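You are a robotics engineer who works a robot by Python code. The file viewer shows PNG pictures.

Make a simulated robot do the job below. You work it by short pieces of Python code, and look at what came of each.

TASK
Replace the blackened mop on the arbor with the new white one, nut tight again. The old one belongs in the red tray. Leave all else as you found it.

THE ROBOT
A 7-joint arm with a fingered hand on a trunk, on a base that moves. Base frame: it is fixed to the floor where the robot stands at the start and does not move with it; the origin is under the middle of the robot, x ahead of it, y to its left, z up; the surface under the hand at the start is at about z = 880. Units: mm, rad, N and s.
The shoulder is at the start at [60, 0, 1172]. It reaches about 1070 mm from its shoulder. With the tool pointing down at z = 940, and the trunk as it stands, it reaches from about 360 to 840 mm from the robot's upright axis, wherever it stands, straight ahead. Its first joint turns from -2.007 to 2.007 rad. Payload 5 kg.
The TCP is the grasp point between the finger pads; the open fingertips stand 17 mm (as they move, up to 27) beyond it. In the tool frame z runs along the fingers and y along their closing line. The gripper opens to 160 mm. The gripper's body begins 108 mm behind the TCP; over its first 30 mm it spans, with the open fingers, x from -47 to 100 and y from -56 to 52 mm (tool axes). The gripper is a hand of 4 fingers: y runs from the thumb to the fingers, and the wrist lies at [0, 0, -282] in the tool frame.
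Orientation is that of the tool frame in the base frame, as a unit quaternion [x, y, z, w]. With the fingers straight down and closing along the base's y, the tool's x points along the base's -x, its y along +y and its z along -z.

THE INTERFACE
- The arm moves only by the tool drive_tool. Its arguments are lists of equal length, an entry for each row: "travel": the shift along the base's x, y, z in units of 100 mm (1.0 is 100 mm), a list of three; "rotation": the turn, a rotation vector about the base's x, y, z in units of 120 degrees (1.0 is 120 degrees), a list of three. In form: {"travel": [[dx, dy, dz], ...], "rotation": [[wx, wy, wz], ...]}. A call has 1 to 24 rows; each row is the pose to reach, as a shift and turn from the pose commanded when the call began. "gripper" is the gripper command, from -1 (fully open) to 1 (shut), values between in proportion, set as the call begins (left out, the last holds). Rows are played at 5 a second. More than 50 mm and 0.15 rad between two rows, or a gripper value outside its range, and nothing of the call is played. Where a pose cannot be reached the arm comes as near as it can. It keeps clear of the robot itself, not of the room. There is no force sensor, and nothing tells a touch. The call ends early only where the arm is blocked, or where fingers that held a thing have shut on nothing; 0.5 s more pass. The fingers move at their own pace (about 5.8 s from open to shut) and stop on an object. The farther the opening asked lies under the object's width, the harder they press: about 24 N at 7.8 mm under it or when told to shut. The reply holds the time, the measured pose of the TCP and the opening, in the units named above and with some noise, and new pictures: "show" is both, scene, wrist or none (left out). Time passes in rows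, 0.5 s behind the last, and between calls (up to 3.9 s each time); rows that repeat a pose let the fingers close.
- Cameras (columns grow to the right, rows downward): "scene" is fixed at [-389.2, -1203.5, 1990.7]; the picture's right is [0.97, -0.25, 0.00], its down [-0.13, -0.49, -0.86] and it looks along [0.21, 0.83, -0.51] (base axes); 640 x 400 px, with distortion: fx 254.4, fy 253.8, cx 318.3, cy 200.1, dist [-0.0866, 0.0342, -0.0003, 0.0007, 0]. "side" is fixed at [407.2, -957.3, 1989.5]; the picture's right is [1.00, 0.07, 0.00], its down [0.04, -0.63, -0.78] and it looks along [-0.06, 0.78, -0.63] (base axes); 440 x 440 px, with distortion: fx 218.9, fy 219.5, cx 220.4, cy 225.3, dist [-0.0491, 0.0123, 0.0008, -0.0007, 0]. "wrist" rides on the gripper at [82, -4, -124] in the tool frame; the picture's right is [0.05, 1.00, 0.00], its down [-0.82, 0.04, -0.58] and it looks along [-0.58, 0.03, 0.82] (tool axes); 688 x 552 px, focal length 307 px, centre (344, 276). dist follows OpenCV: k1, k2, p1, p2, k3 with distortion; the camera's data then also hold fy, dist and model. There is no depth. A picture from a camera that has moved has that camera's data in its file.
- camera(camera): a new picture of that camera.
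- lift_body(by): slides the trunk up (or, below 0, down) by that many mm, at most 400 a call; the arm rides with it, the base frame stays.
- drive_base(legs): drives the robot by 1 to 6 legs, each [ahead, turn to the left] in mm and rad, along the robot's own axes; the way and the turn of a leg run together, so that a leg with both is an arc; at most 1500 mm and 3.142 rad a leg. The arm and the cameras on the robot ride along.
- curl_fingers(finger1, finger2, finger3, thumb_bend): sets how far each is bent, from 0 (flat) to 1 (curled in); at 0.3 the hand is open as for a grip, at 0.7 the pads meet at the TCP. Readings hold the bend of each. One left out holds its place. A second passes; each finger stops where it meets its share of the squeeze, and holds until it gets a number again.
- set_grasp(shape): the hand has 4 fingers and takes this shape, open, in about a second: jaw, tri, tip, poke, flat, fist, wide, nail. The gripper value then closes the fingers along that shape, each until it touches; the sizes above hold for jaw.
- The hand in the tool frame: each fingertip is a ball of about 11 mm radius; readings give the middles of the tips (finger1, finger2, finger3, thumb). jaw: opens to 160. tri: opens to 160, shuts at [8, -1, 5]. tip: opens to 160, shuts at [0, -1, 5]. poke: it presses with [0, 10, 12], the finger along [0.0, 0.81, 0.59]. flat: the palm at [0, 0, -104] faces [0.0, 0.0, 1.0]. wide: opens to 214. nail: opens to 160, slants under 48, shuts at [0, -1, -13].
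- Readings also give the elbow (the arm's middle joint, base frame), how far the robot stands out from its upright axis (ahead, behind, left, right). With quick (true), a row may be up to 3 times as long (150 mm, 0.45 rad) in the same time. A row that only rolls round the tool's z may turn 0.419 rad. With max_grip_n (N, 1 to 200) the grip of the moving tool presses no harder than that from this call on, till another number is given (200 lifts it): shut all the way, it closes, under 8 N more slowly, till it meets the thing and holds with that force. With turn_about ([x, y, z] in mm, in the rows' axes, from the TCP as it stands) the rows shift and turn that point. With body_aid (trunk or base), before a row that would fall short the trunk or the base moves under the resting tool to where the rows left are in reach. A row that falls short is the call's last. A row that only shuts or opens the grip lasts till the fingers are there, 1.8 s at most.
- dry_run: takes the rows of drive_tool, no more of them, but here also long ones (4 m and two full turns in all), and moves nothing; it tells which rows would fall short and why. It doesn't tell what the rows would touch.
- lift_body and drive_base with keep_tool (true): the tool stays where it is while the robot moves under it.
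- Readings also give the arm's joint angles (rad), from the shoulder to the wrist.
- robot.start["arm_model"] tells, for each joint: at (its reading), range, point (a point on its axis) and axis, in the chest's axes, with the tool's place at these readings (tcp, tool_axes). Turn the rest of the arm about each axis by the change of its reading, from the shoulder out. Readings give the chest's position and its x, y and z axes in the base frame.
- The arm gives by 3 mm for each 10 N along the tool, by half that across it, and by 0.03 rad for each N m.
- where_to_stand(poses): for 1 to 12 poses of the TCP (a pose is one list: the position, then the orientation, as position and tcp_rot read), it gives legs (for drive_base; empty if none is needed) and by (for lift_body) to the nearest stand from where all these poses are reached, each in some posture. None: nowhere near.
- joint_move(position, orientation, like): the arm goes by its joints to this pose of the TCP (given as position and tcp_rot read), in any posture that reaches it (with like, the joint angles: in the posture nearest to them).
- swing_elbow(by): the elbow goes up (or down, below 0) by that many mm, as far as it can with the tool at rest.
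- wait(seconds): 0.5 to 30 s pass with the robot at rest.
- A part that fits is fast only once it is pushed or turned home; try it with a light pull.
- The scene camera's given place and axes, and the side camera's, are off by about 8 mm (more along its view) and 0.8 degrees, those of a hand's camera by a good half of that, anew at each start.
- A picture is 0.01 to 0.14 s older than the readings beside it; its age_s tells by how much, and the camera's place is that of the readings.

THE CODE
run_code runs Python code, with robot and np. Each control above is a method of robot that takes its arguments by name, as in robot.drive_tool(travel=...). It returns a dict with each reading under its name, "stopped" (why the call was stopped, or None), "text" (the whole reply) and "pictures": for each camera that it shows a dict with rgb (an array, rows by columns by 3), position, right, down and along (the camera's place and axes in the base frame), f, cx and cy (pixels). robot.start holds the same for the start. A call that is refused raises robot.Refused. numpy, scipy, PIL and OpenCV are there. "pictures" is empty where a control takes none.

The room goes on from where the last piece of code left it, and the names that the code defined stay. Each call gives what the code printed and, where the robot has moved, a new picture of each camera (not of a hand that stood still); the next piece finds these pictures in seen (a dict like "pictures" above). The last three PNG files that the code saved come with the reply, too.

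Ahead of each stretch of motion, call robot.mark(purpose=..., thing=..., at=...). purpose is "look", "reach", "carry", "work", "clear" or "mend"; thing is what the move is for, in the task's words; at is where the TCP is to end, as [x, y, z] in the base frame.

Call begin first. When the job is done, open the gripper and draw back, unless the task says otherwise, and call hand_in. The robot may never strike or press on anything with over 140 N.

Request:
begin()

```text
The code runs in /workdir/runs/start0.
time_s: 0.0
position: [524.7, -144.3, 1217.0]
tcp_rot: [0.0, 1.0, 0.0, 0.0]
opening: 160.1
shape: jaw
bend: [0.3, 0.3, 0.3, 0.3]
fingertips: [[29.6, 89.9, 7.3], [0.4, 90.2, 7.4], [-30.4, 89.2, 7.3], [0.1, -92.2, 3.8]]
joint angles: [0.112, 0.148, -0.215, 1.653, -0.445, 1.606, -2.379]
elbow: [154.6, -16.7, 1546.1]
trunk travel left (down, up): [-781.0, 209.0]
robot x, y, heading: [-1.4, -1.6, -0.0]
stands out: [592.0, 302.0, 345.0, 345.0]
chest position: [0.4, 0.1, 1171.1]
chest axes: [[1.0, 0.0, 0.0], [0.0, 1.0, 0.0], [0.0, 0.0, 1.0]]
at 0 s; pictures: scene, wrist, side
```

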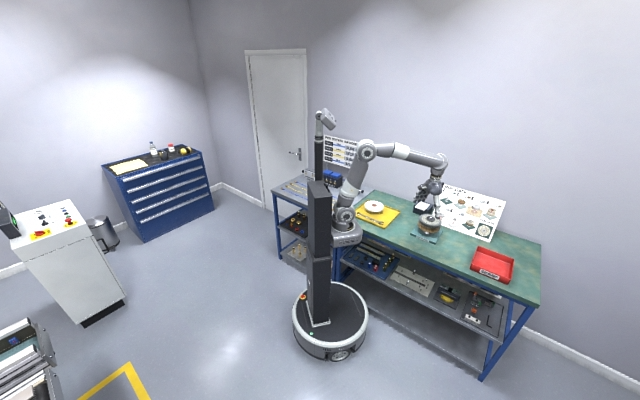

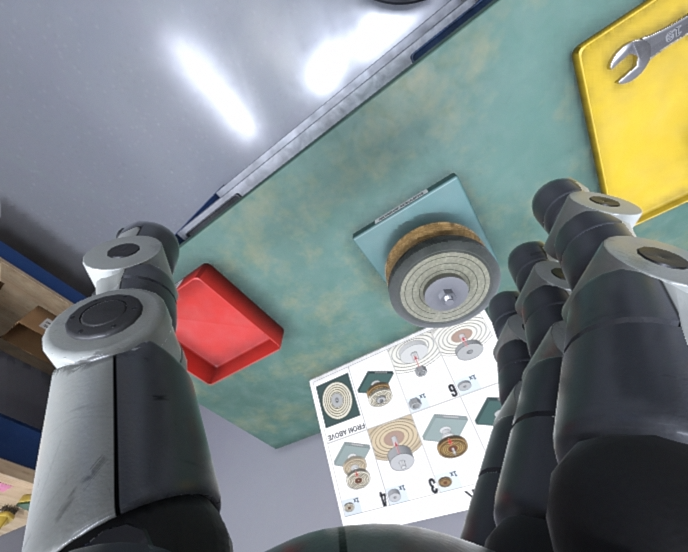

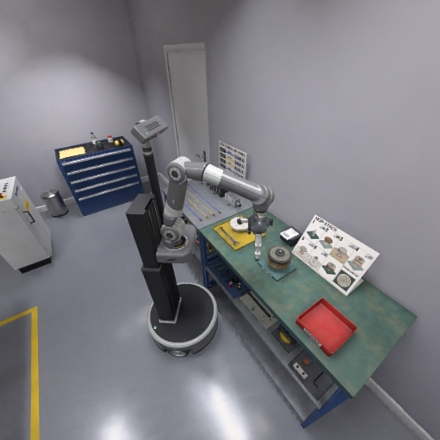

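```python
import cv2, os, json
from PIL import Image
print(robot.start.keys())
for k,v in robot.start.items():
    if k not in('pictures','text'): print(k,v)
P0=robot.start['pictures']
for k,v in P0.items():
    print(k,{a:b for a,b in v.items() if a!='rgb'})
def crop(p,box,s,name):
    im=Image.fromarray(np.asarray(p['rgb']).astype(np.uint8)).crop(box)
    im=im.resize((int(im.width*s),int(im.height*s)),Image.LANCZOS); im.save(name)
crop(P0['scene'],(330,150,560,320),5,'a.png')
crop(P0['side'],(190,190,420,400),5,'b.png')
crop(P0['wrist'],(290,150,530,540),3,'c.png')
```

```text
dict_keys(['stopped', 'text', 'time_s', 'position', 'tcp_rot', 'opening', 'shape', 'bend', 'fingertips', 'joint angles', 'elbow', 'trunk travel left (down, up)', 'robot x, y, heading', 'stands out', 'chest position', 'chest axes', 'pictures', 'arm_model'])
stopped None
time_s 0.0
position [524.7, -144.3, 1217.0]
tcp_rot [0.0, 1.0, 0.0, 0.0]
opening 160.1
shape jaw
bend [0.3, 0.3, 0.3, 0.3]
fingertips [[29.6, 89.9, 7.3], [0.4, 90.2, 7.4], [-30.4, 89.2, 7.3], [0.1, -92.2, 3.8]]
joint angles [0.112, 0.148, -0.215, 1.653, -0.445, 1.606, -2.379]
elbow [154.6, -16.7, 1546.1]
trunk travel left (down, up) [-781.0, 209.0]
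robot x, y, heading [-1.4, -1.6, -0.0]
stands out [592.0, 302.0, 345.0, 345.0]
chest position [0.4, 0.1, 1171.1]
chest axes [[1.0, 0.0, 0.0], [0.0, 1.0, 0.0], [0.0, 0.0, 1.0]]
arm_model {'at': [0.11135, 0.14888, -0.21398, 1.65195, -0.44523, 1.60483, -2.37836], 'range': [[-1.95477, 1.95477], [-0.31416, 2.70526], [-2.56563, 2.56563], [0.03491, 2.56563], [-2.86234, 2.86234], [-2.86234, 2.86234], [-3.00197, 3.00197]], 'point': [[60.0, 0.0, -99.9], [60.0, 0.0, 0.1], [77.0, -1.9, 114.8], [154.0, -19.0, 377.0], [278.7, -60.4, 387.2], [525.2, -144.9, 327.2], [525.2, -144.9, 257.2]], 'axis': [[0.0, 0.0, -1.0], [0.1112, 0.9938, 0.0], [0.1473, -0.0165, 0.989], [0.3173, 0.9478, -0.0314], [0.9218, -0.316, -0.2245], [0.6259, 0.5984, -0.5001], [0.0001, 0.0, -1.0]], 'slides': [False, False, False, False, False, False, False], 'tcp': [525.2, -144.9, 45.5], 'tool_axes': [[-1.0, 0.0002, -0.0001], [0.0002, 1.0, 0.0], [0.0001, 0.0, -1.0]]}
scene {'position': array([ -389.2, -1203.5,  1990.7]), 'right': array([ 0.9689, -0.2475,  0.    ]), 'down': array([-0.1257, -0.4921, -0.8614]), 'along': array([ 0.2132,  0.8346, -0.5079]), 'f': 254.4, 'cx': 318.3, 'cy': 200.1, 'fy': 253.8, 'dist': array([-0.0866,  0.0342, -0.0003,  0.0007,  0.    ]), 'model': 'radial', 'age_s': 0.07}
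wrist {'position': array([ 443.4, -149. , 1341.1]), 'right': array([-0.0509,  0.9987,  0.001 ]), 'down': array([0.8149, 0.0409, 0.5781]), 'along': array([ 0.5773,  0.0304, -0.816 ]), 'f': 306.6, 'cx': 344.0, 'cy': 276.0, 'age_s': 0.049}
side {'position': array([ 407.2, -957.3, 1989.5]), 'right': array([0.9974, 0.0716, 0.    ]), 'down': array([ 0.0449, -0.6252, -0.7791]), 'along': array([-0.0558,  0.7771, -0.6268]), 'f': 218.9, 'cx': 220.4, 'cy': 225.3, 'fy': 219.5, 'dist': array([-0.0491,  0.0123,  0.0008, -0.0007,  0.    ]), 'model': 'radial', 'age_s': 0.044}
at 0 s; pictures: a.png, b.png, c.png
```

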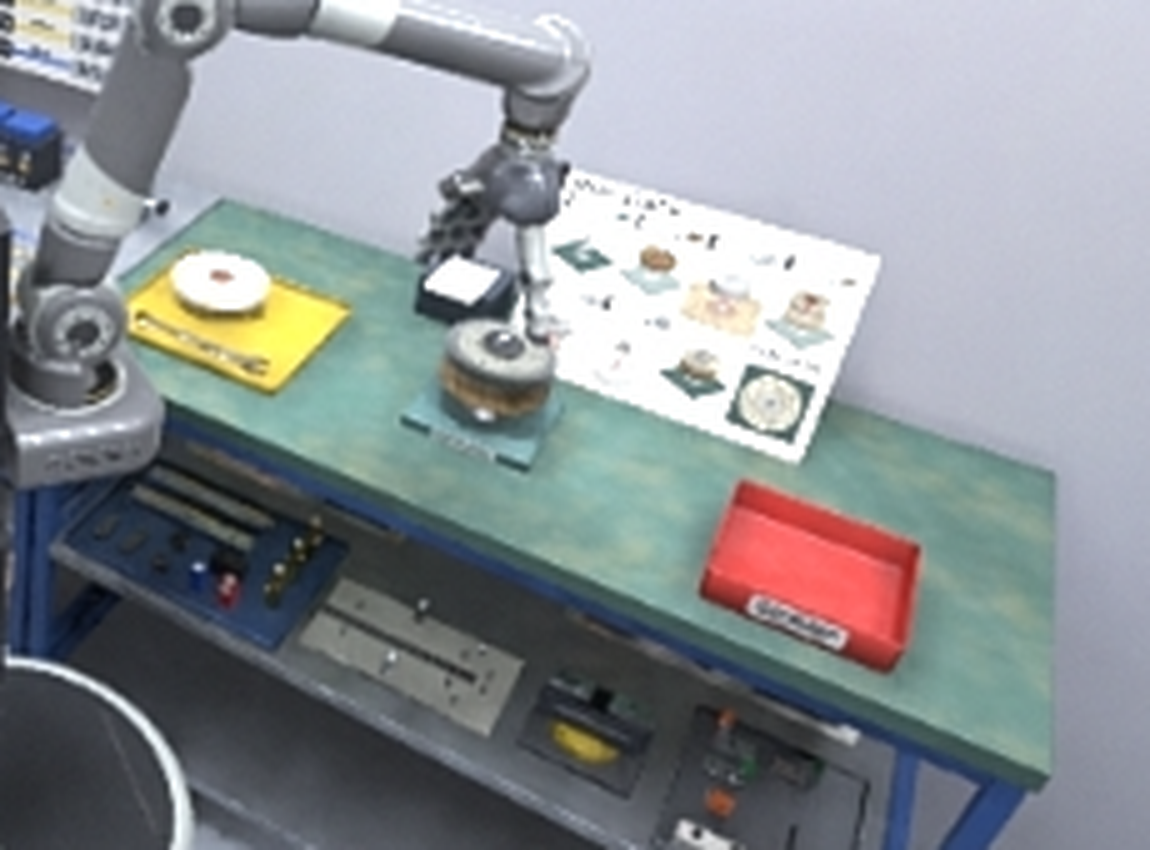

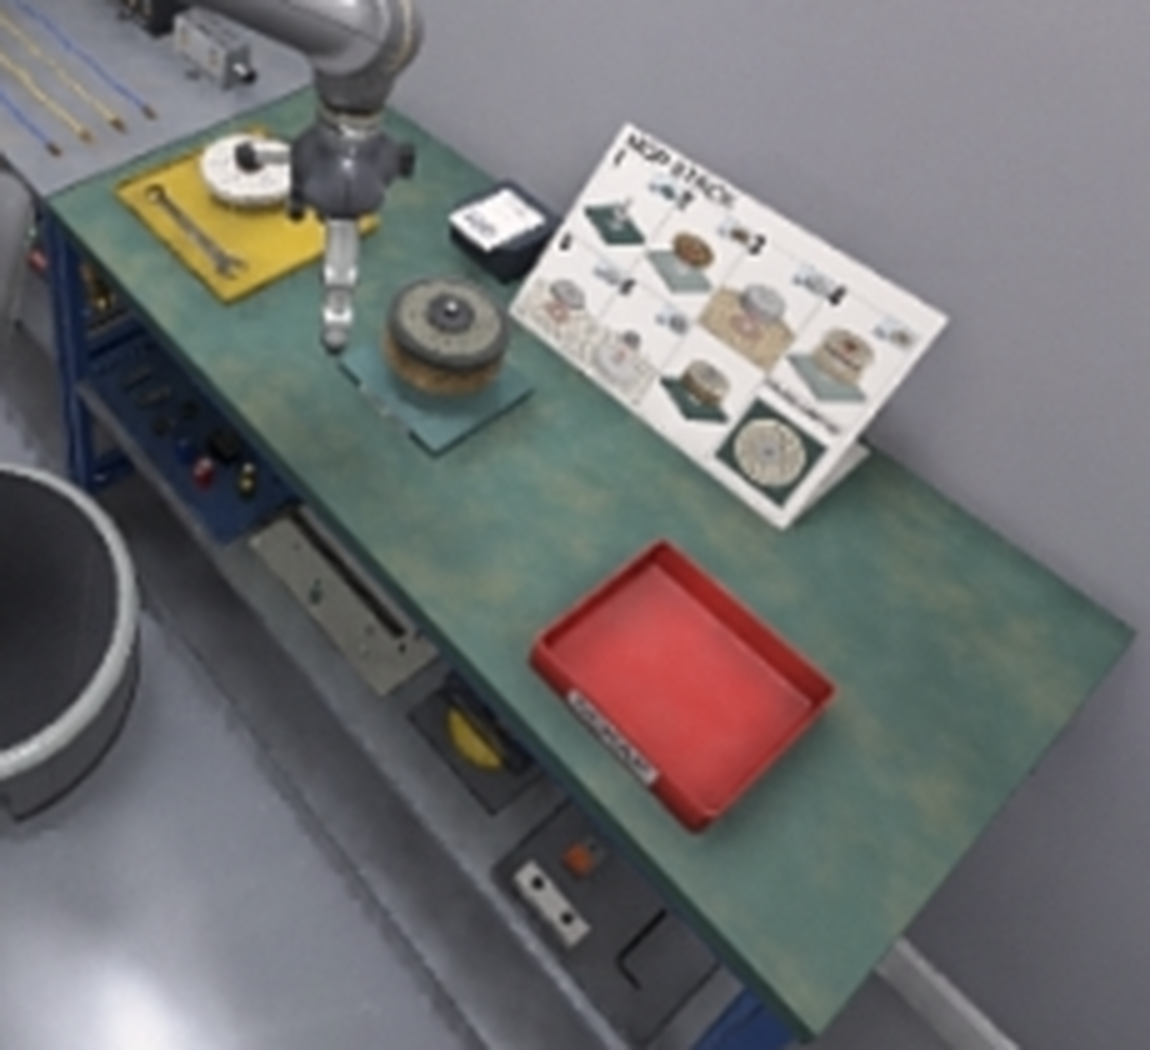

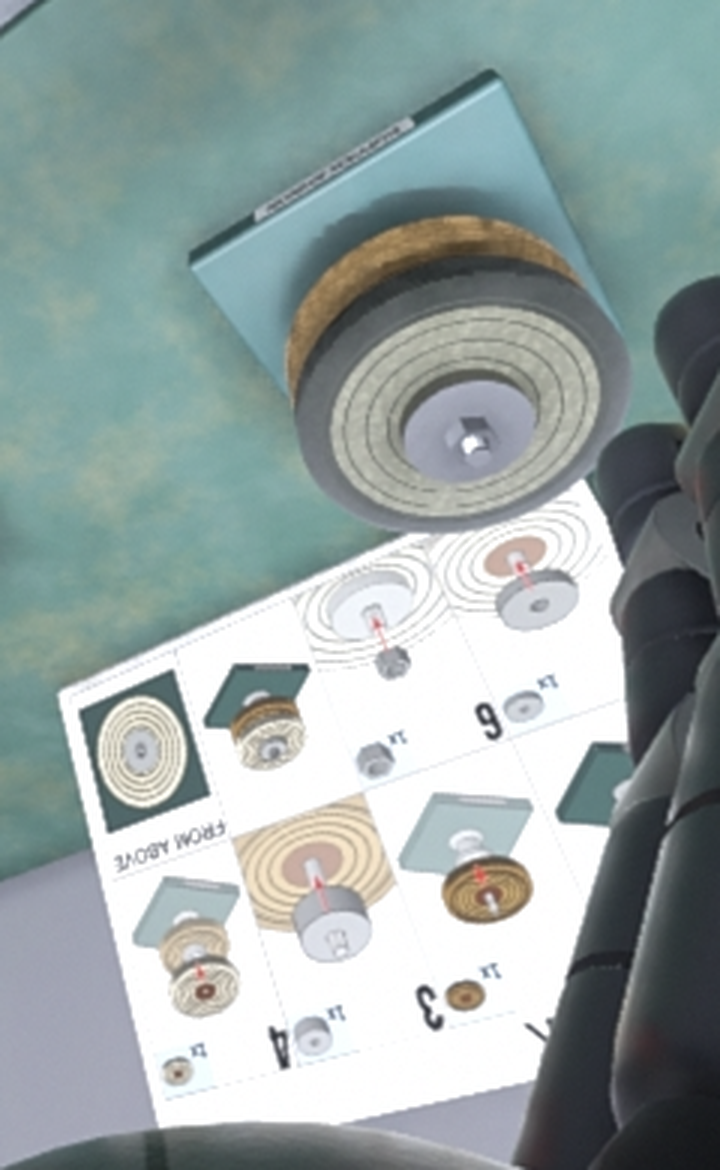

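```python
from scipy.spatial.transform import Rotation as Rot
def ray(p,u,v):
    fx=p['f']; fy=p.get('fy',fx)
    if 'dist' in p:
        K=np.array([[fx,0,p['cx']],[0,fy,p['cy']],[0,0,1.]])
        x,y=cv2.undistortPoints(np.array([[[u,v]]],float),K,np.array(p['dist'],float))[0,0]
    else: x,y=(u-p['cx'])/fx,(v-p['cy'])/fy
    d=np.array(p['right'])*x+np.array(p['down'])*y+np.array(p['along'])
    return np.array(p['position'],float),d/np.linalg.norm(d)
def onz(p,u,v,z):
    o,d=ray(p,u,v); return o+d*(z-o[2])/d[2]
def proj(p,X):
    X=np.atleast_2d(np.array(X,float))-np.array(p['position'])
    c=np.stack([X@np.array(p['right']),X@np.array(p['down']),X@np.array(p['along'])],1)
    fx=p['f']; fy=p.get('fy',fx)
    K=np.array([[fx,0,p['cx']],[0,fy,p['cy']],[0,0,1.]])
    return cv2.projectPoints(c,np.zeros(3),np.zeros(3),K,np.array(p.get('dist',np.zeros(5)),float))[0][:,0]
def tri(obs):
    A=np.zeros((3,3));b=np.zeros(3)
    for p,u,v in obs:
        o,d=ray(p,u,v);M=np.eye(3)-np.outer(d,d);A+=M;b+=M@o
    X=np.linalg.solve(A,b)
    return X,[np.round(proj(p,X)[0]-[u,v],1) for p,u,v in obs]
def avg(cam,n=6):
    ps=[robot.camera(camera=cam)['pictures'][cam] for i in range(n)]
    q=dict(ps[-1]); q['rgb']=np.mean([np.asarray(p['rgb'],float) for p in ps],0).round().astype(np.uint8)
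    for k in('position','right','down','along'): q[k]=np.mean([p[k] for p in ps],0)
    return q
r=robot.camera(camera='wrist'); print(r['text'])
W0=avg('wrist');S0=avg('scene');D0=avg('side')
im=Image.fromarray(W0['rgb']).rotate(180).resize((1376,1104),Image.LANCZOS);im.save('a.png')
crop(S0,(345,185,465,255),10,'b.png')
crop(D0,(205,205,315,290),10,'c.png')
print(robot.camera(camera='wrist')['text'])
```

```text
taken
taken
at 0 s; pictures: a.png, b.png, c.png
```

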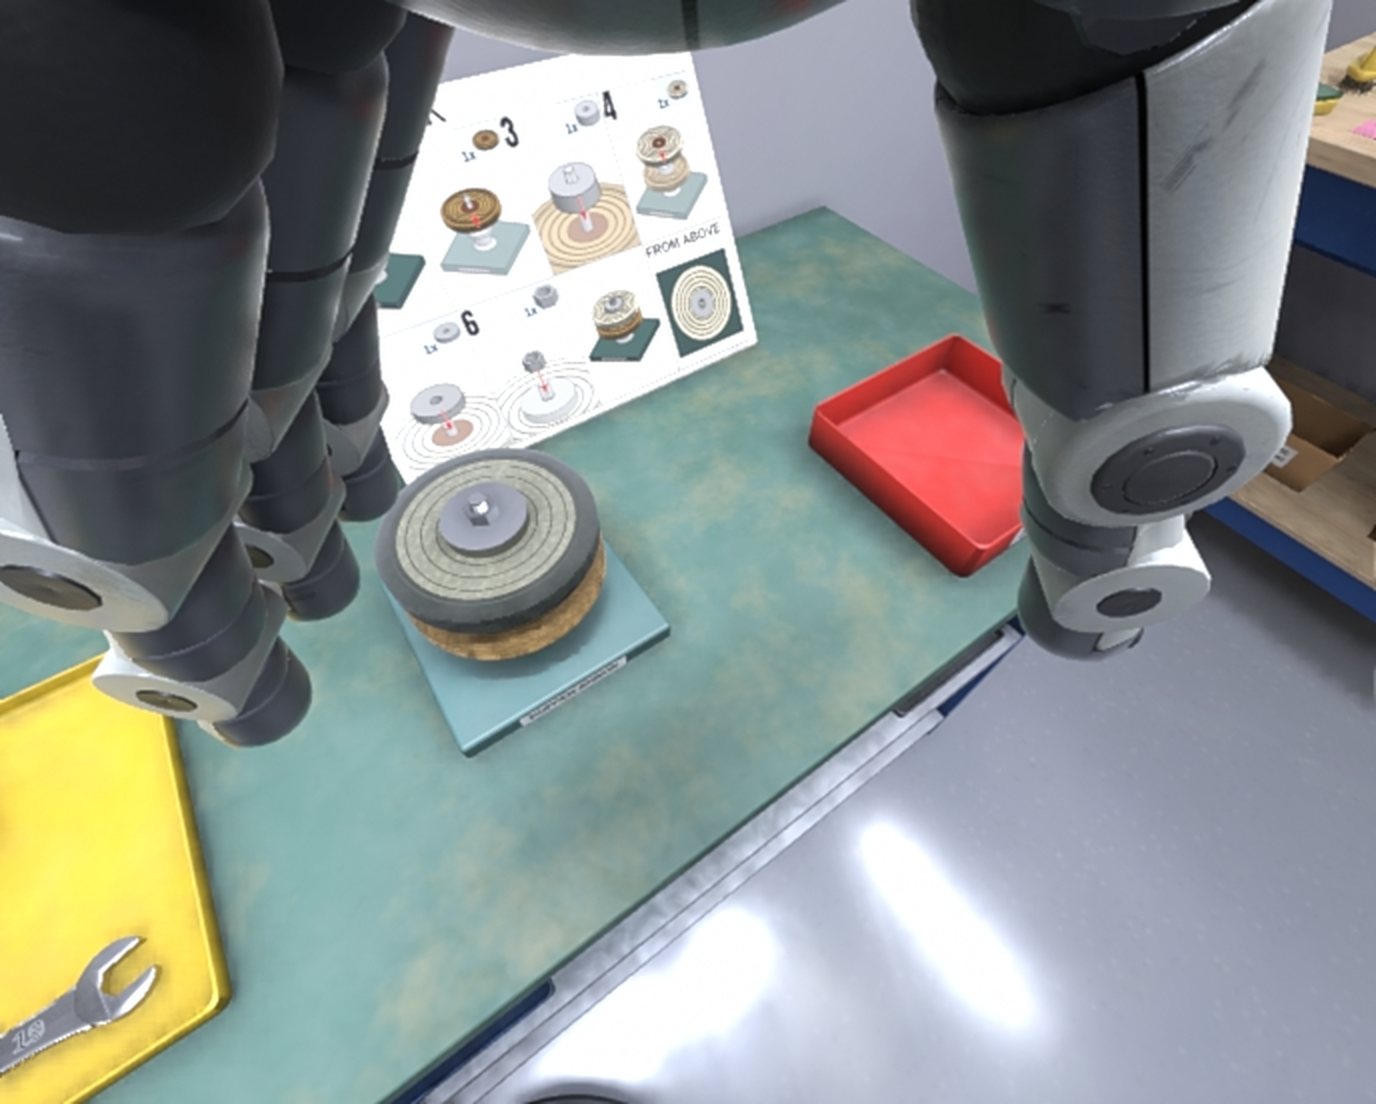

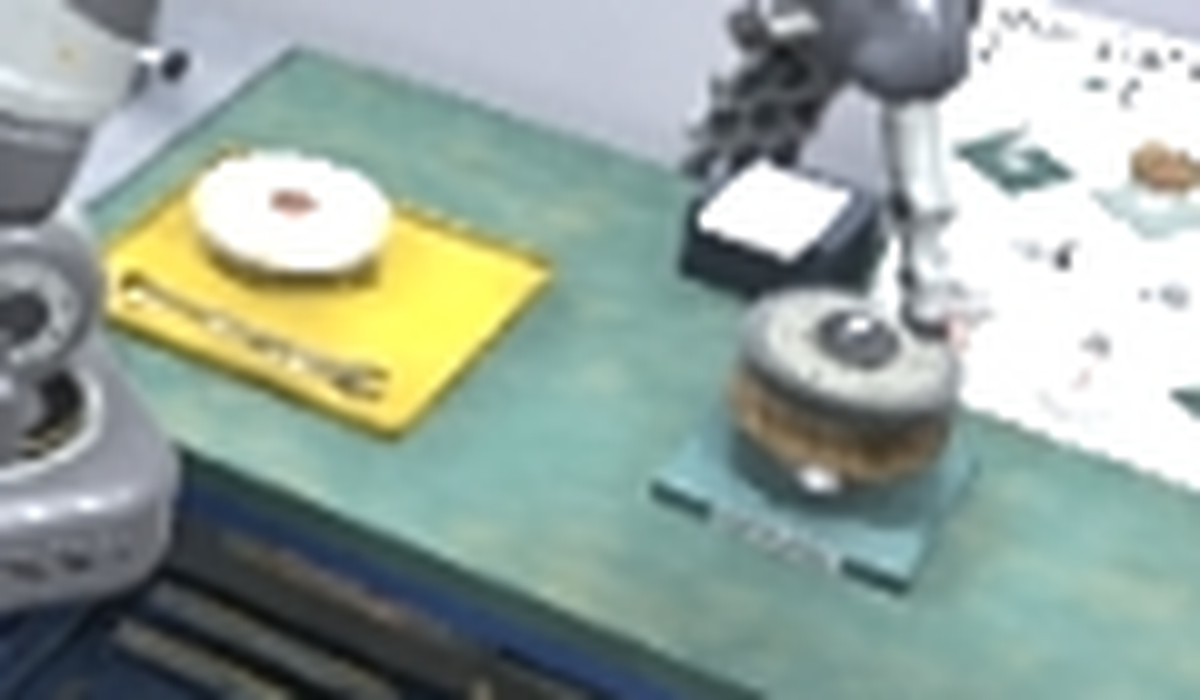

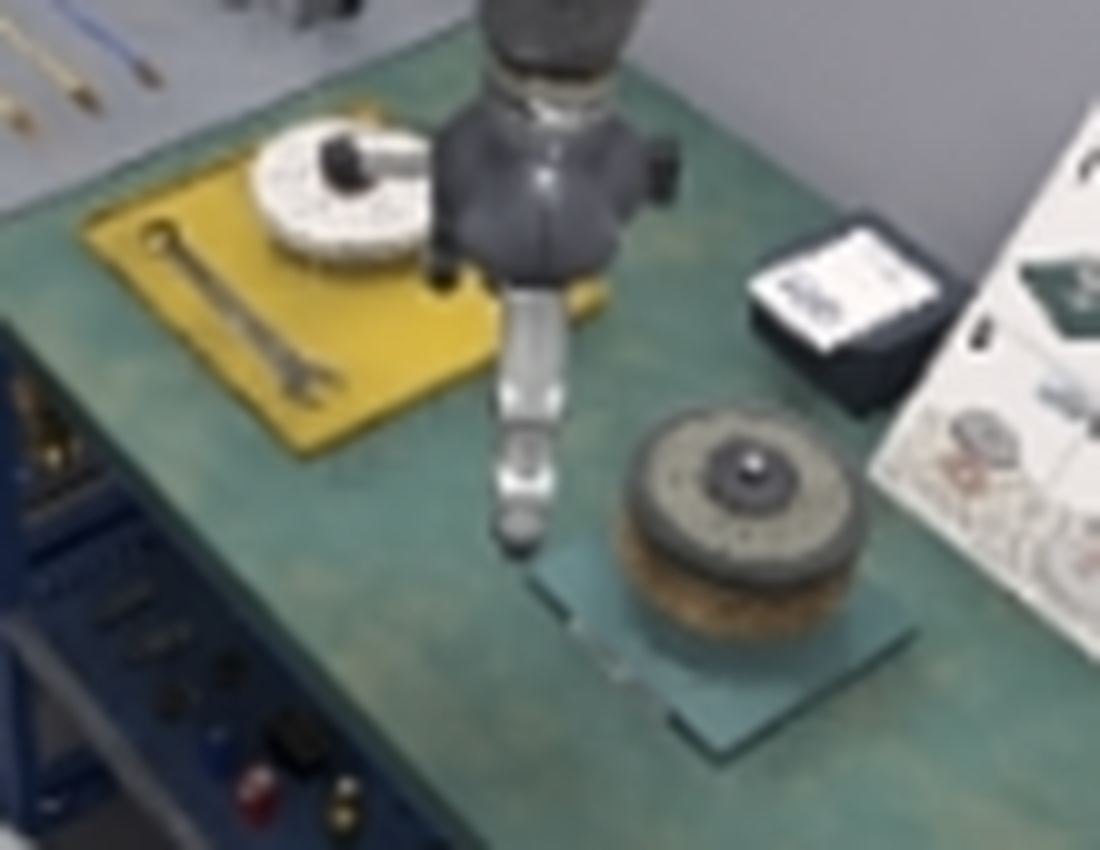

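```python
def wr(X,Y): return (688-X/2,552-Y/2)
def sc(X,Y): return (345+X/10-.5,185+Y/10-.5)
def sd(X,Y): return (205+X/10-.5,205+Y/10-.5)
print('stud',tri([(W0,*wr(478,500)),(S0,*sc(857,320)),(D0,*sd(752,460))]))
print('plate corner L top',tri([(W0,*wr(467,750)),(S0,*sc(652,478)),(D0,*sd(527,570))]))
print('plate corner R top',tri([(W0,*wr(668,626)),(S0,*sc(907,580)),(D0,*sd(720,752))]))
print('yellow corner',tri([(W0,*wr(226,1002)),(S0,*sc(395,435)),(D0,*sd(303,457))]))
print('spanner jaw',tri([(W0,*wr(108,985)),(S0,*sc(358,380)),(D0,*sd(308,378))]))
print('spanner ring',tri([(S0,*sc(135,290)),(D0,*sd(160,238))]), onz(S0,*sc(135,290),890),onz(D0,*sd(160,238),890))
print('jaw',onz(S0,*sc(358,380),890),onz(D0,*sd(308,378),890),onz(W0,*wr(108,985),890))
print('new mop',onz(S0,*sc(292,202),910),onz(D0,*sd(355,180),910))
for n,(X,Y) in dict(a=(955,337),b=(816,410),c=(975,552)).items(): print('red',onz(W0,*wr(X,Y),930))
for X,Y in [(665,542),(835,688),(700,815),(532,650)]: print('red side',onz(D0,190+X/5-.5,190+Y/5-.5,930))
for X,Y in [(390,1100),(1015,610)]: print('bench edge',onz(W0,*wr(X,Y),880))
for X,Y in [(80,228),(303,457),(607,305),(365,103)]: print('yellow',onz(D0,*sd(X,Y),885))
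for X,Y in [(870,475),(860,412)]: print('sheet corner, box',onz(D0,*sd(X,Y),880))
crop(W0,(405,250,495,335),12,'a.png')
crop(W0,(590,0,688,100),10,'b.png')
```

```text
stud (array([ 707.28806231,    4.44028076, 1022.03116905]), [array([-2.5,  1.1]), array([-1.6, -1.7]), array([0.7, 1.9])])
plate corner L top (array([578.51916094,  14.51105535, 901.7423842 ]), [array([-2.2,  3.7]), array([-1.3, -1.5]), array([-0. ,  1.8])])
plate corner R top (array([ 690.84120122, -121.19823346,  893.79273853]), [array([-1.1,  3.4]), array([-1.8, -1.7]), array([0.3, 2.4])])
yellow corner (array([428.53821113, 112.49816824, 900.25090329]), [array([-7.8,  6.2]), array([-1.1, -1.8]), array([-0.3,  1.3])])
spanner jaw (array([431.58535079, 180.90150031, 905.84332149]), [array([-8. ,  4.5]), array([-1.1, -2.3]), array([-0.1,  1.8])])
spanner ring (array([317.1842715 , 328.34482374, 905.83618806]), [array([-0.6, -1.6]), array([0.2, 1.8])]) [322.85450988 327.49336133 890.        ] [312.79815382 368.39635124 890.        ]
jaw [438.48830734 172.06637991 890.        ] [432.17735685 216.40047294 890.        ] [426.33685024 199.9069999  890.        ]
new mop [483.22145402 389.00260129 910.        ] [464.92790956 427.83617985 910.        ]
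red [1036.31785786 -410.30844015  930.        ]
red [ 911.31228701 -250.57854198  930.        ]
red [ 746.07160335 -369.04810544  930.        ]
red side [ 922.40072934 -240.20383005  930.        ]
red side [1047.59970751 -399.26709704  930.        ]
red side [ 875.22005028 -527.17511402  930.        ]
red side [ 750.40301045 -375.5567303   930.        ]
bench edge [382.58789634  16.86434294 880.        ]
bench edge [ 722.51440454 -416.82949153  880.        ]
yellow [247.96998045 382.28748101 885.        ]
yellow [430.31813865 140.42174202 885.        ]
yellow [659.11799632 318.95989422 885.        ]
yellow [474.63415429 567.42464006 885.        ]
sheet corner, box [830.84669687 155.24402145 880.        ]
sheet corner, box [834.94550094 219.18519361 880.        ]
at 0 s; pictures: a.png, b.png
```

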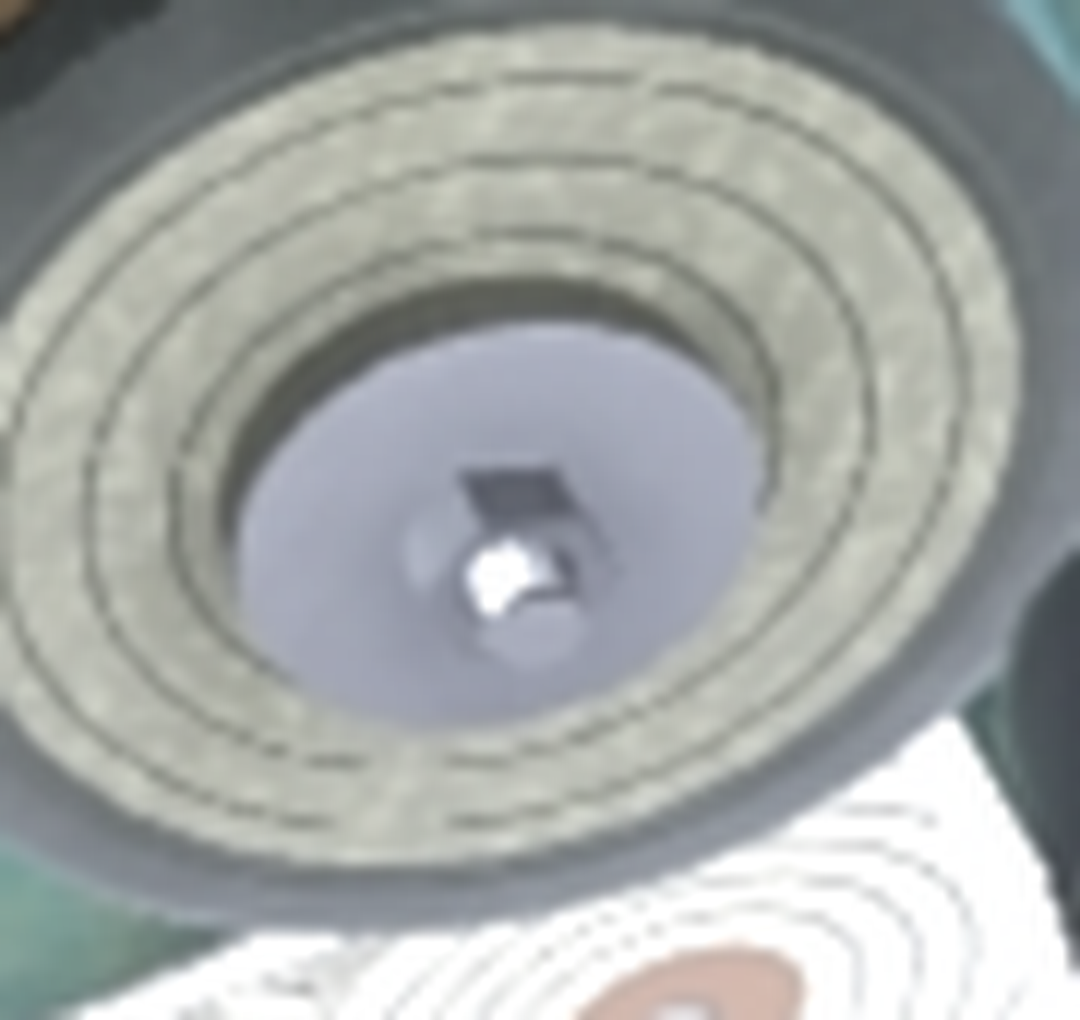

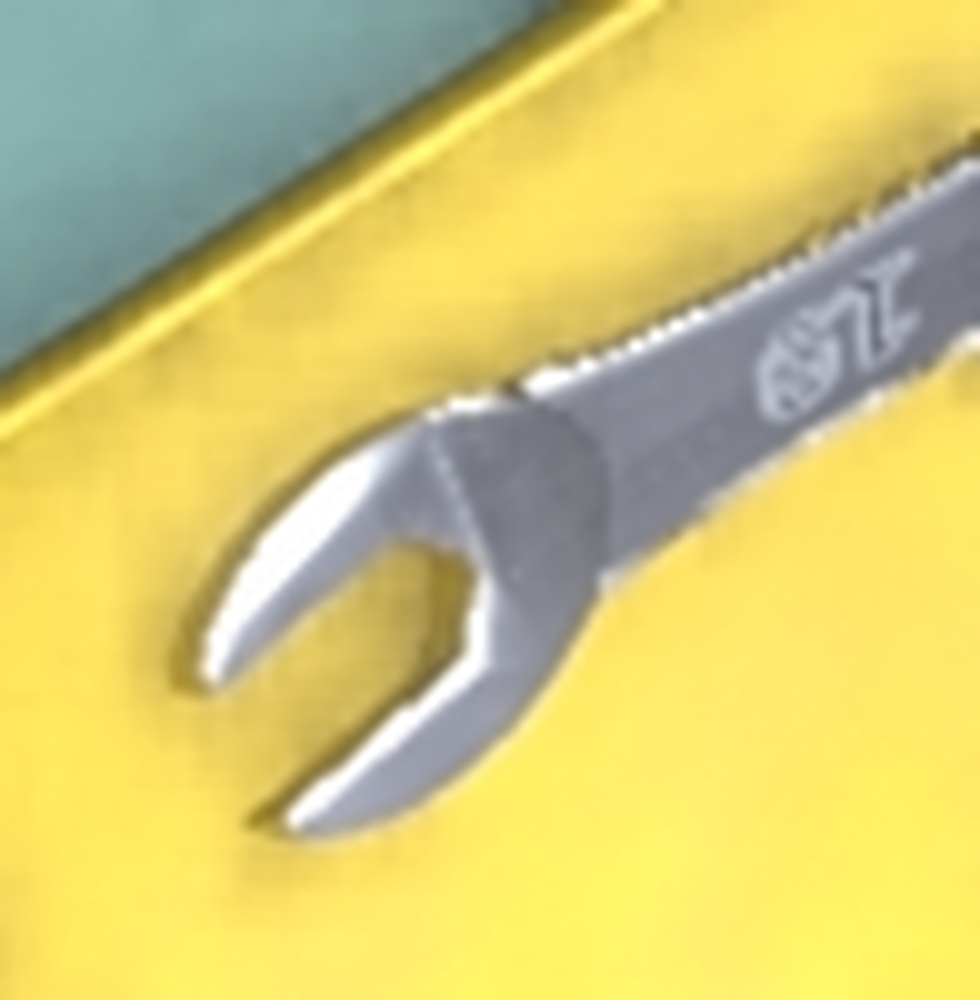

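```python
for i in range(4):
    r=robot.camera(camera='wrist'); p=r['pictures']['wrist']; print(list(r.keys()),p['position'],p['right'],p['along'])
R0=Rot.from_quat([0,1,0,0])
def Ryaw(deg): return Rot.from_euler('z',deg,degrees=True)*R0
cmd={'p':np.array([525.,-144.6,1217.]),'R':R0}
def g_of(op): return float(np.clip(1-op/80.,-1,1))
def rows_of(poses):
    T=[((np.array(p,float)-cmd['p'])/100).tolist() for p,R in poses]
    Wv=[((R*cmd['R'].inv()).as_rotvec()/np.radians(120)).tolist() for p,R in poses]
    return T,Wv
def dry(poses):
    T,Wv=rows_of(poses); r=robot.dry_run(travel=T,rotation=Wv); print(r['text']); return r
dry([([360,290,1050],Ryaw(-54)),([360,290,900],Ryaw(-54)),([360,290,1050],Ryaw(-54)),([600,110,1030],Ryaw(-54)),([550,0,1020],Ryaw(0)),([570,-70,1020],Ryaw(30))])
print(robot.where_to_stand(poses=[[897,-385,930,*Ryaw(-40).as_quat()]])['text'])
print(robot.where_to_stand(poses=[[897,-385,930,*Ryaw(-40).as_quat()],[700,0,1010,*Ryaw(-40).as_quat()],[475,410,900,*Ryaw(-40).as_quat()],[360,290,900,*Ryaw(-54).as_quat()]])['text'])
```

```text
['stopped', 'text', 'taken', 'pictures'] [ 443.4 -149.  1341.1] [-0.0509  0.9987  0.001 ] [ 0.5773  0.0304 -0.816 ]
['stopped', 'text', 'taken', 'pictures'] [ 443.4 -149.  1341.1] [-0.0509  0.9987  0.001 ] [ 0.5773  0.0304 -0.816 ]
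['stopped', 'text', 'taken', 'pictures'] [ 443.4 -149.  1341.1] [-0.0509  0.9987  0.001 ] [ 0.5773  0.0304 -0.816 ]
['stopped', 'text', 'taken', 'pictures'] [ 443.4 -149.  1341.1] [-0.0509  0.9987  0.001 ] [ 0.5773  0.0304 -0.816 ]
every row is in reach
fingertips at the last pose, as now bent (base frame): [[499.0, -7.0, 1013.0], [525.0, 8.0, 1013.0], [551.0, 23.0, 1013.0], [616.0, -150.0, 1016.0]]
legs: [[0.0, -0.927], [375.0, 0.0], [0.0, 0.927]]
by: 0.0
legs: [[0.0, -0.927], [375.0, 0.0], [0.0, 0.927]]
by: 0.0
at 0 s; pictures: scene, wrist, side
```

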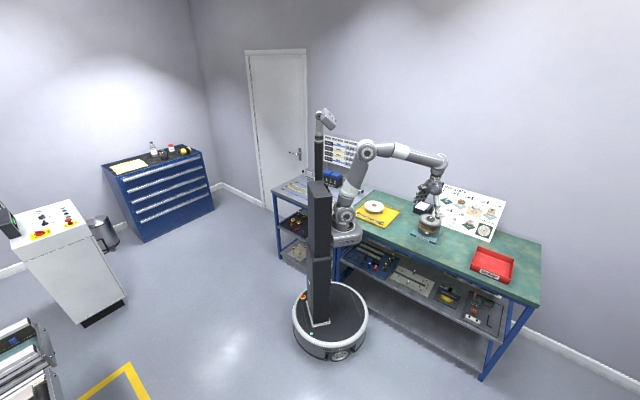

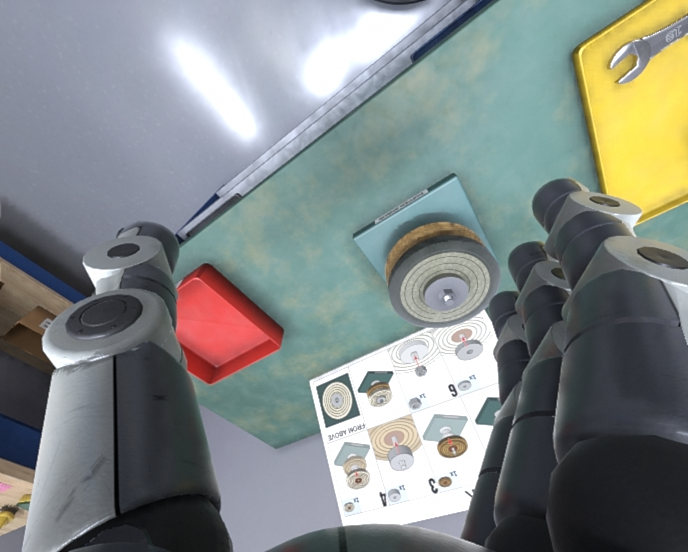

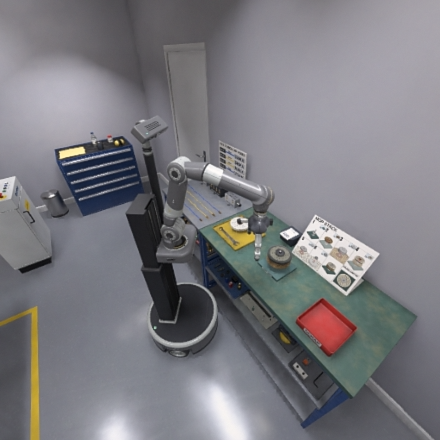

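```python
LOG=[dict(pic=W0,p=np.array(robot.start['position']),R=Rot.from_quat(robot.start['tcp_rot']),cp=cmd['p'].copy(),cR=cmd['R'],tag='start')]
last={}
def yaw_of(R): 
    m=(R*R0.inv()).as_matrix(); return np.degrees(np.arctan2(m[1,0],m[0,0]))
def play(poses,grip=None,show=None,tag='',quiet=False,**kw):
    r=None
    for i in range(0,len(poses),24):
        ch=poses[i:i+24]; T,Wv=rows_of(ch); a=dict(travel=T,rotation=Wv,**kw)
        if grip is not None and i==0: a['gripper']=grip
        if show and i+24>=len(poses): a['show']=show
        r=robot.drive_tool(**a)
        last.clear(); last.update(r)
        if r['stopped']:
            print('STOPPED',r['text']); cmd['p']=np.array(r['position']); cmd['R']=Rot.from_quat(r['tcp_rot']); return r
        cmd['p']=np.array(ch[-1][0],float); cmd['R']=ch[-1][1]
    Rm=Rot.from_quat(r['tcp_rot'])
    if not quiet: print(tag,'t',r['time_s'],'pos',r['position'],'dp',np.round(np.array(r['position'])-cmd['p'],1),'dR',np.round(np.degrees((Rm*cmd['R'].inv()).as_rotvec()),2),'open',r['opening'],'q',r['joint angles'])
    if show and 'wrist' in r['pictures']: snap(tag)
    return r
def snap(tag=''):
    LOG.append(dict(pic=avg('wrist',4),p=np.array(last['position']),R=Rot.from_quat(last['tcp_rot']),cp=cmd['p'].copy(),cR=cmd['R'],tag=tag,tips=last.get('fingertips'))); print('LOG',len(LOG)-1,tag); return LOG[-1]['pic']
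def line(p1,R1=None,step=40,rstep=0.13,p0=None,Ra=None,ease=True):
    p0=cmd['p'] if p0 is None else np.array(p0,float); Ra=cmd['R'] if Ra is None else Ra
    R1=Ra if R1 is None else R1; p1=np.array(p1,float); w=(R1*Ra.inv()).as_rotvec()
    k=1.25 if ease else 1
    n=max(1,int(np.ceil(k*max(np.linalg.norm(p1-p0)/step,np.linalg.norm(w)/rstep))))
    t=np.arange(1,n+1)/n
    s=0.5*t+0.5*(3*t*t-2*t**3) if ease else t
    return [(p0+(p1-p0)*a,Rot.from_rotvec(w*a)*Ra) for a in s]
robot.mark(purpose='reach',thing='spanner',at=[365,280,900])
play(line([450,70,1125],Ryaw(-22)),grip=g_of(100),show='wrist',tag='mid')
play(line([362,282,1020],Ryaw(-54)),grip=g_of(60),show='wrist',tag='over spanner')
crop(LOG[1]['pic'],(0,0,688,552),2,'a.png');crop(LOG[2]['pic'],(0,0,688,552),2,'b.png')
```

```text
mid t 2.1 pos [450.0, 68.7, 1125.3] dp [ 0.  -1.3  0.3] dR [-0.13 -0.09 -0.15] open 99.1 q [-0.159, -0.023, 0.021, 2.089, -0.356, 1.264, -1.354]
LOG 1 mid
over spanner t 4.2 pos [362.5, 282.3, 1020.7] dp [0.5 0.3 0.7] dR [-0.21 -0.41  0.1 ] open 59.9 q [-0.49, 0.169, 0.283, 2.175, -0.319, 0.937, -0.061]
LOG 2 over spanner
at 4 s; pictures: scene, wrist, side, a.png, b.png
```

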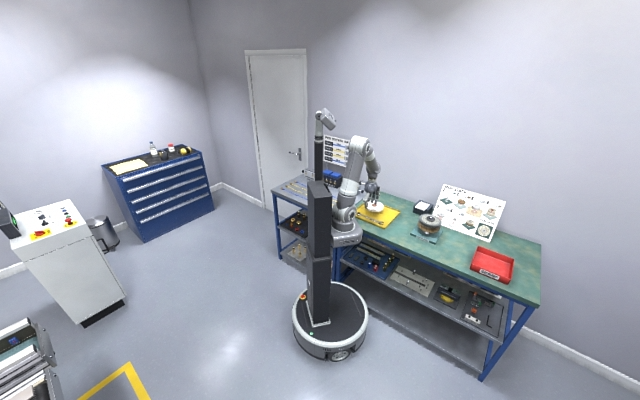

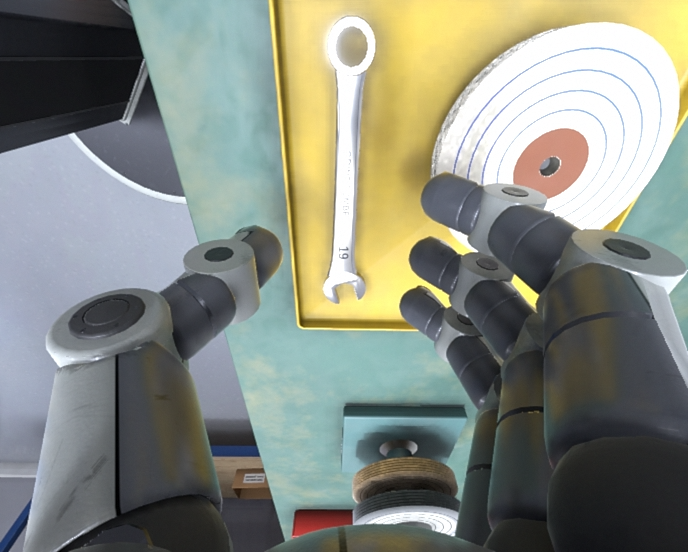

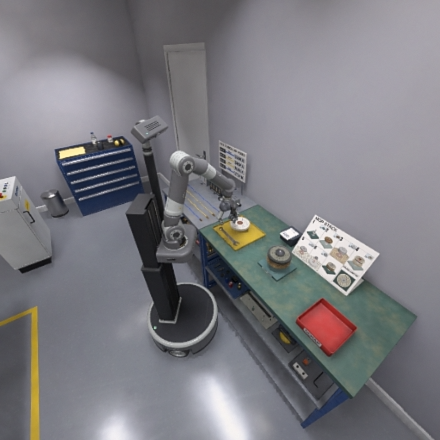

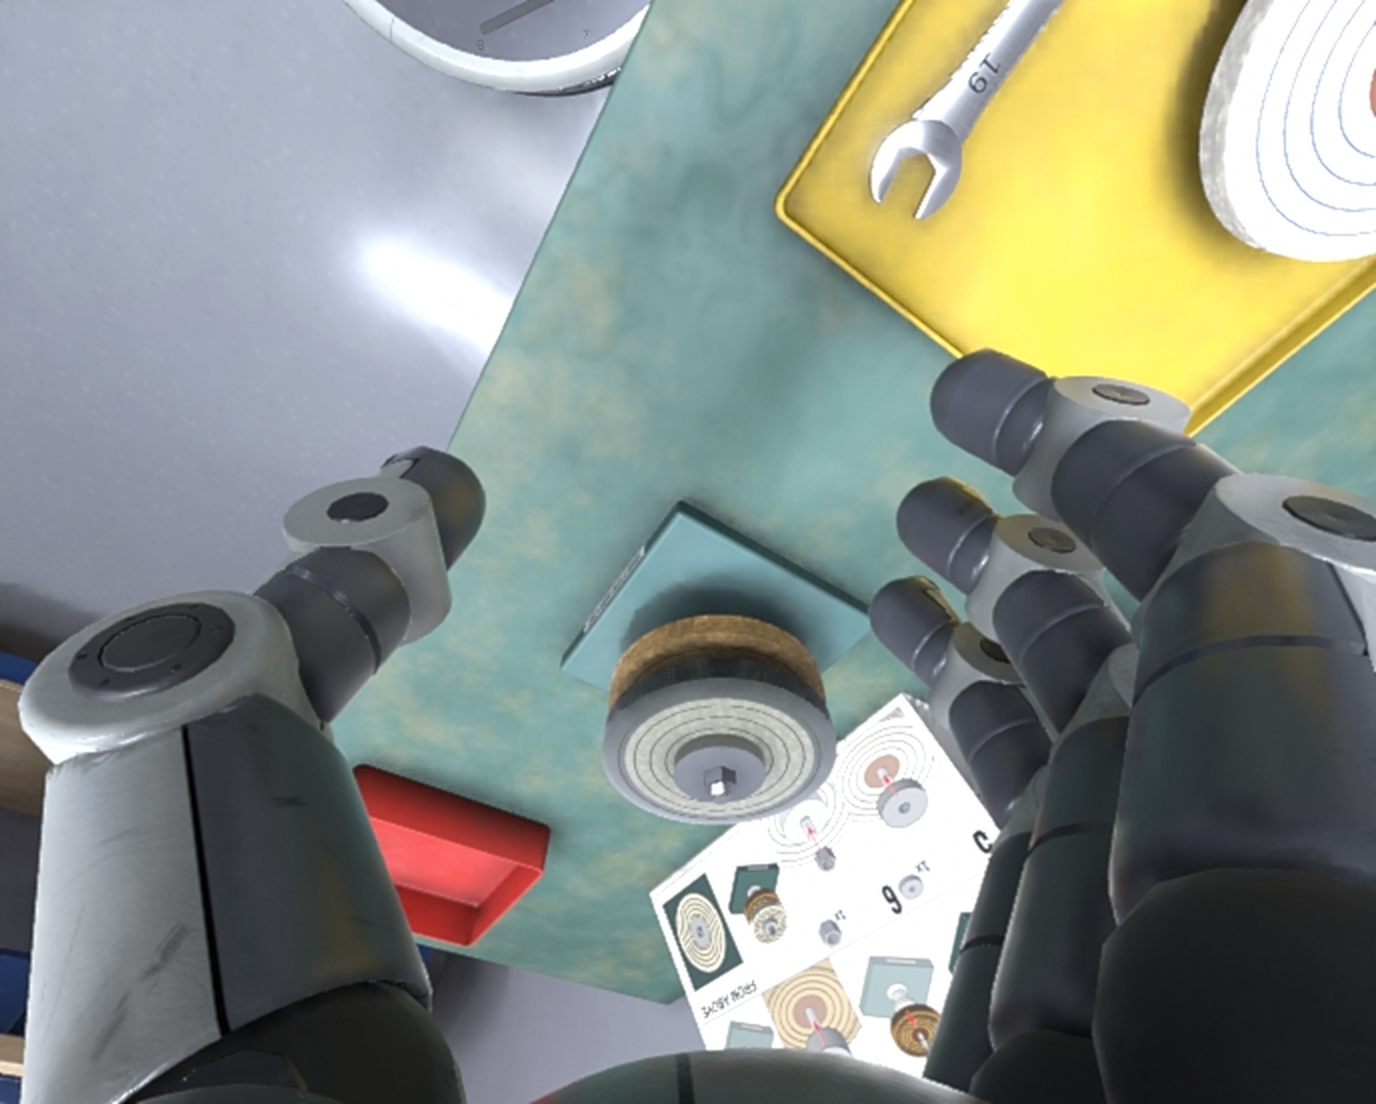

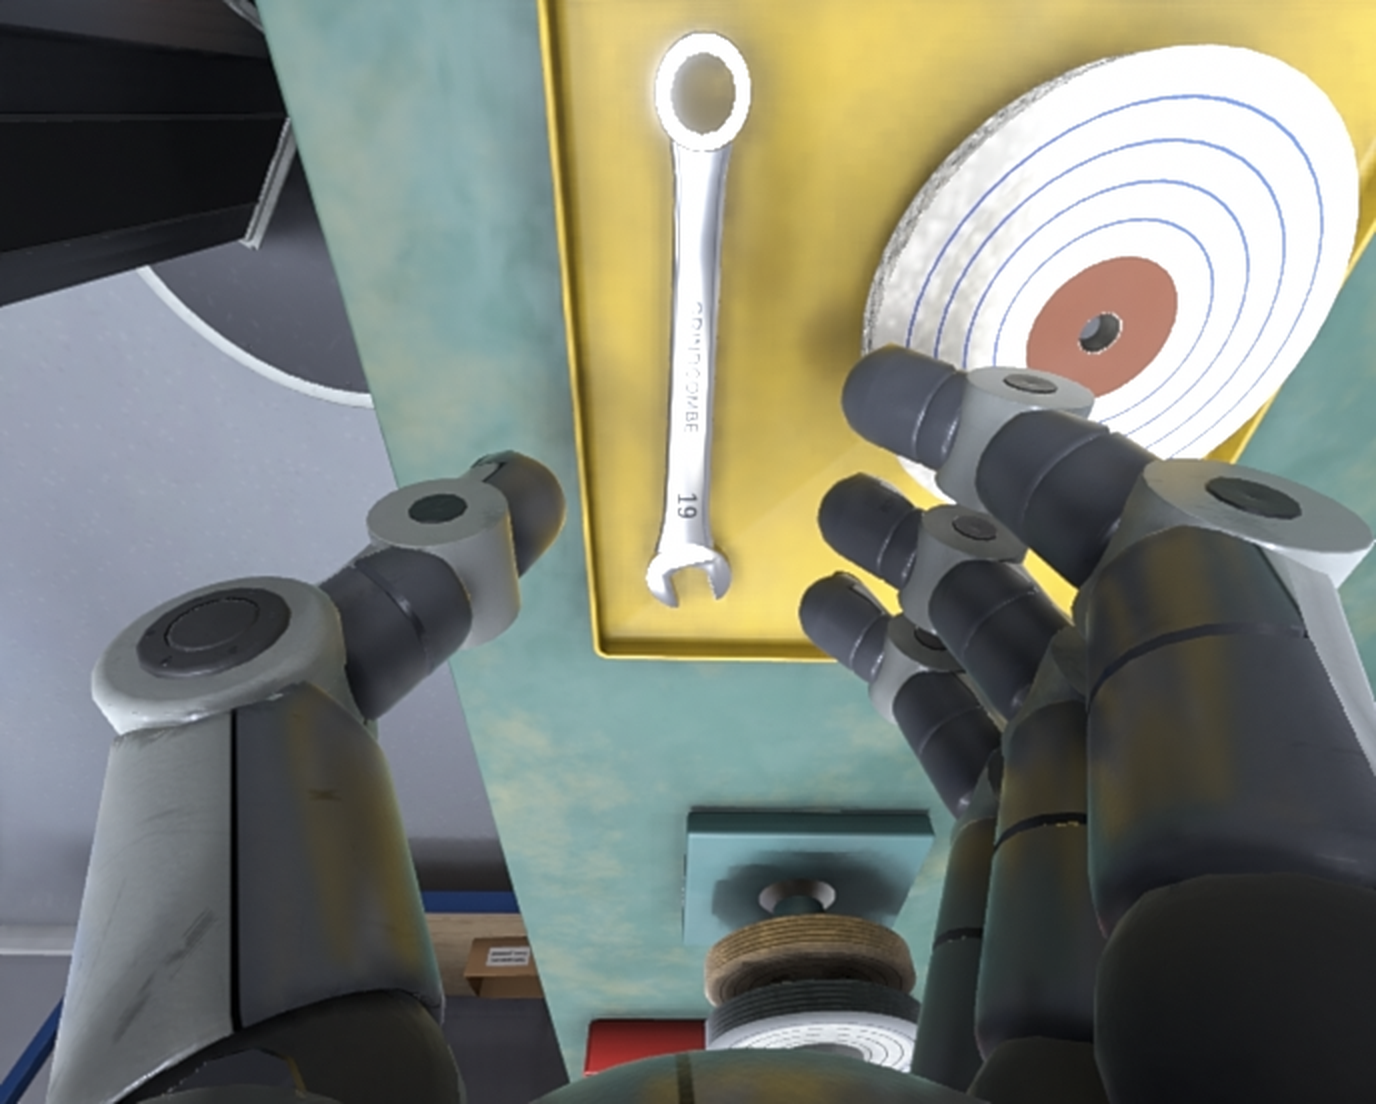

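```python
from PIL import ImageDraw
def patch(pic,u,v,h=15,s=10,marks=None,gain=None):
    u0,v0=int(round(u))-h,int(round(v))-h
    im=Image.fromarray(pic['rgb']).crop((u0,v0,u0+2*h,v0+2*h)).resize((2*h*s,2*h*s),Image.BICUBIC)
    if gain:
        a=np.asarray(im,float); lo,hi=np.percentile(a,1),np.percentile(a,gain); im=Image.fromarray(np.clip((a-lo)/(hi-lo)*255,0,255).astype(np.uint8))
    d=ImageDraw.Draw(im)
    st=5 if h<=20 else 10 if h<=60 else 20
    for k in range(u0,u0+2*h):
        if k%st==0: d.line([((k-u0)*s,0),((k-u0)*s,6)],fill='red'); d.text(((k-u0)*s+2,6),str(k),fill='red')
    for k in range(v0,v0+2*h):
        if k%st==0: d.line([(0,(k-v0)*s),(6,(k-v0)*s)],fill='red'); d.text((8,(k-v0)*s-4),str(k),fill='red')
    for m in (marks if marks is not None else [(u,v)]):
        x,y=(m[0]-u0)*s,(m[1]-v0)*s; d.ellipse([x-1.5,y-1.5,x+1.5,y+1.5],fill=(255,0,255))
    return im
def sheet(ims,name,cols=4):
    w=max(i.width for i in ims);h=max(i.height for i in ims);rows=(len(ims)+cols-1)//cols
    o=Image.new('RGB',(cols*(w+4),rows*(h+4)))
    for k,i in enumerate(ims): o.paste(i,((k%cols)*(w+4),(k//cols)*(h+4)))
    o.save(name)
F={'plateL':{0:(454.5,177),1:(340,255),2:(343.5,415.5)},
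'plateR':{0:(354,239),1:(280.5,334),2:(341,472)},
'plateB':{2:(466.5,418)},
'tipA':{0:(611,68.5),1:(439.5,101),2:(337.5,302.5)},
'tipB':{0:(619,82.5),1:(459,109),2:(359.5,299.5)},
'nine':{0:(669.5,36.5),1:(492,41),2:(343.3,257)},
'stud':{0:(449.3,302.5),1:(358.5,398)},
'sheetc':{0:(309.5,380.5),1:(325,446.5)},
'red':{0:(210.5,383.5),1:(235,472)}}
ims=[patch(LOG[i]['pic'],*uv) for n,f in F.items() for i,uv in f.items()]
sheet(ims[:12],'a.png');sheet(ims[12:],'b.png')
for L in LOG:
    p=L['pic'];Rc=np.stack([p['right'],p['down'],p['along']],1)
    print(L['R'].inv().apply(p['position']-L['p']),(L['R'].inv().as_matrix()@Rc).round(4).T.tolist(),L.get('tips'))
```

```text
[  81.3   -4.7 -124.1] [[0.0509, 0.9987, -0.001], [-0.8149, 0.0409, -0.5781], [-0.5773, 0.0304, 0.816]] None
[  82.99452437   -3.53948872 -123.48976048] [[0.0505, 0.9986, 0.0009], [-0.814, 0.0417, -0.5794], [-0.5787, 0.0285, 0.8151]] [[30.5, 60.4, 5.9], [-0.1, 59.4, 5.6], [-30.2, 59.8, 6.3], [-0.8, -62.2, 4.4]]
[  80.82886501   -5.69177985 -123.10125192] [[0.0523, 0.9987, -0.0001], [-0.8166, 0.0428, -0.5756], [-0.5748, 0.0301, 0.8177]] [[30.2, 39.4, 5.5], [-0.7, 40.4, 5.7], [-30.0, 39.5, 5.7], [-0.4, -43.6, 4.0]]
at 4 s; pictures: a.png, b.png
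```

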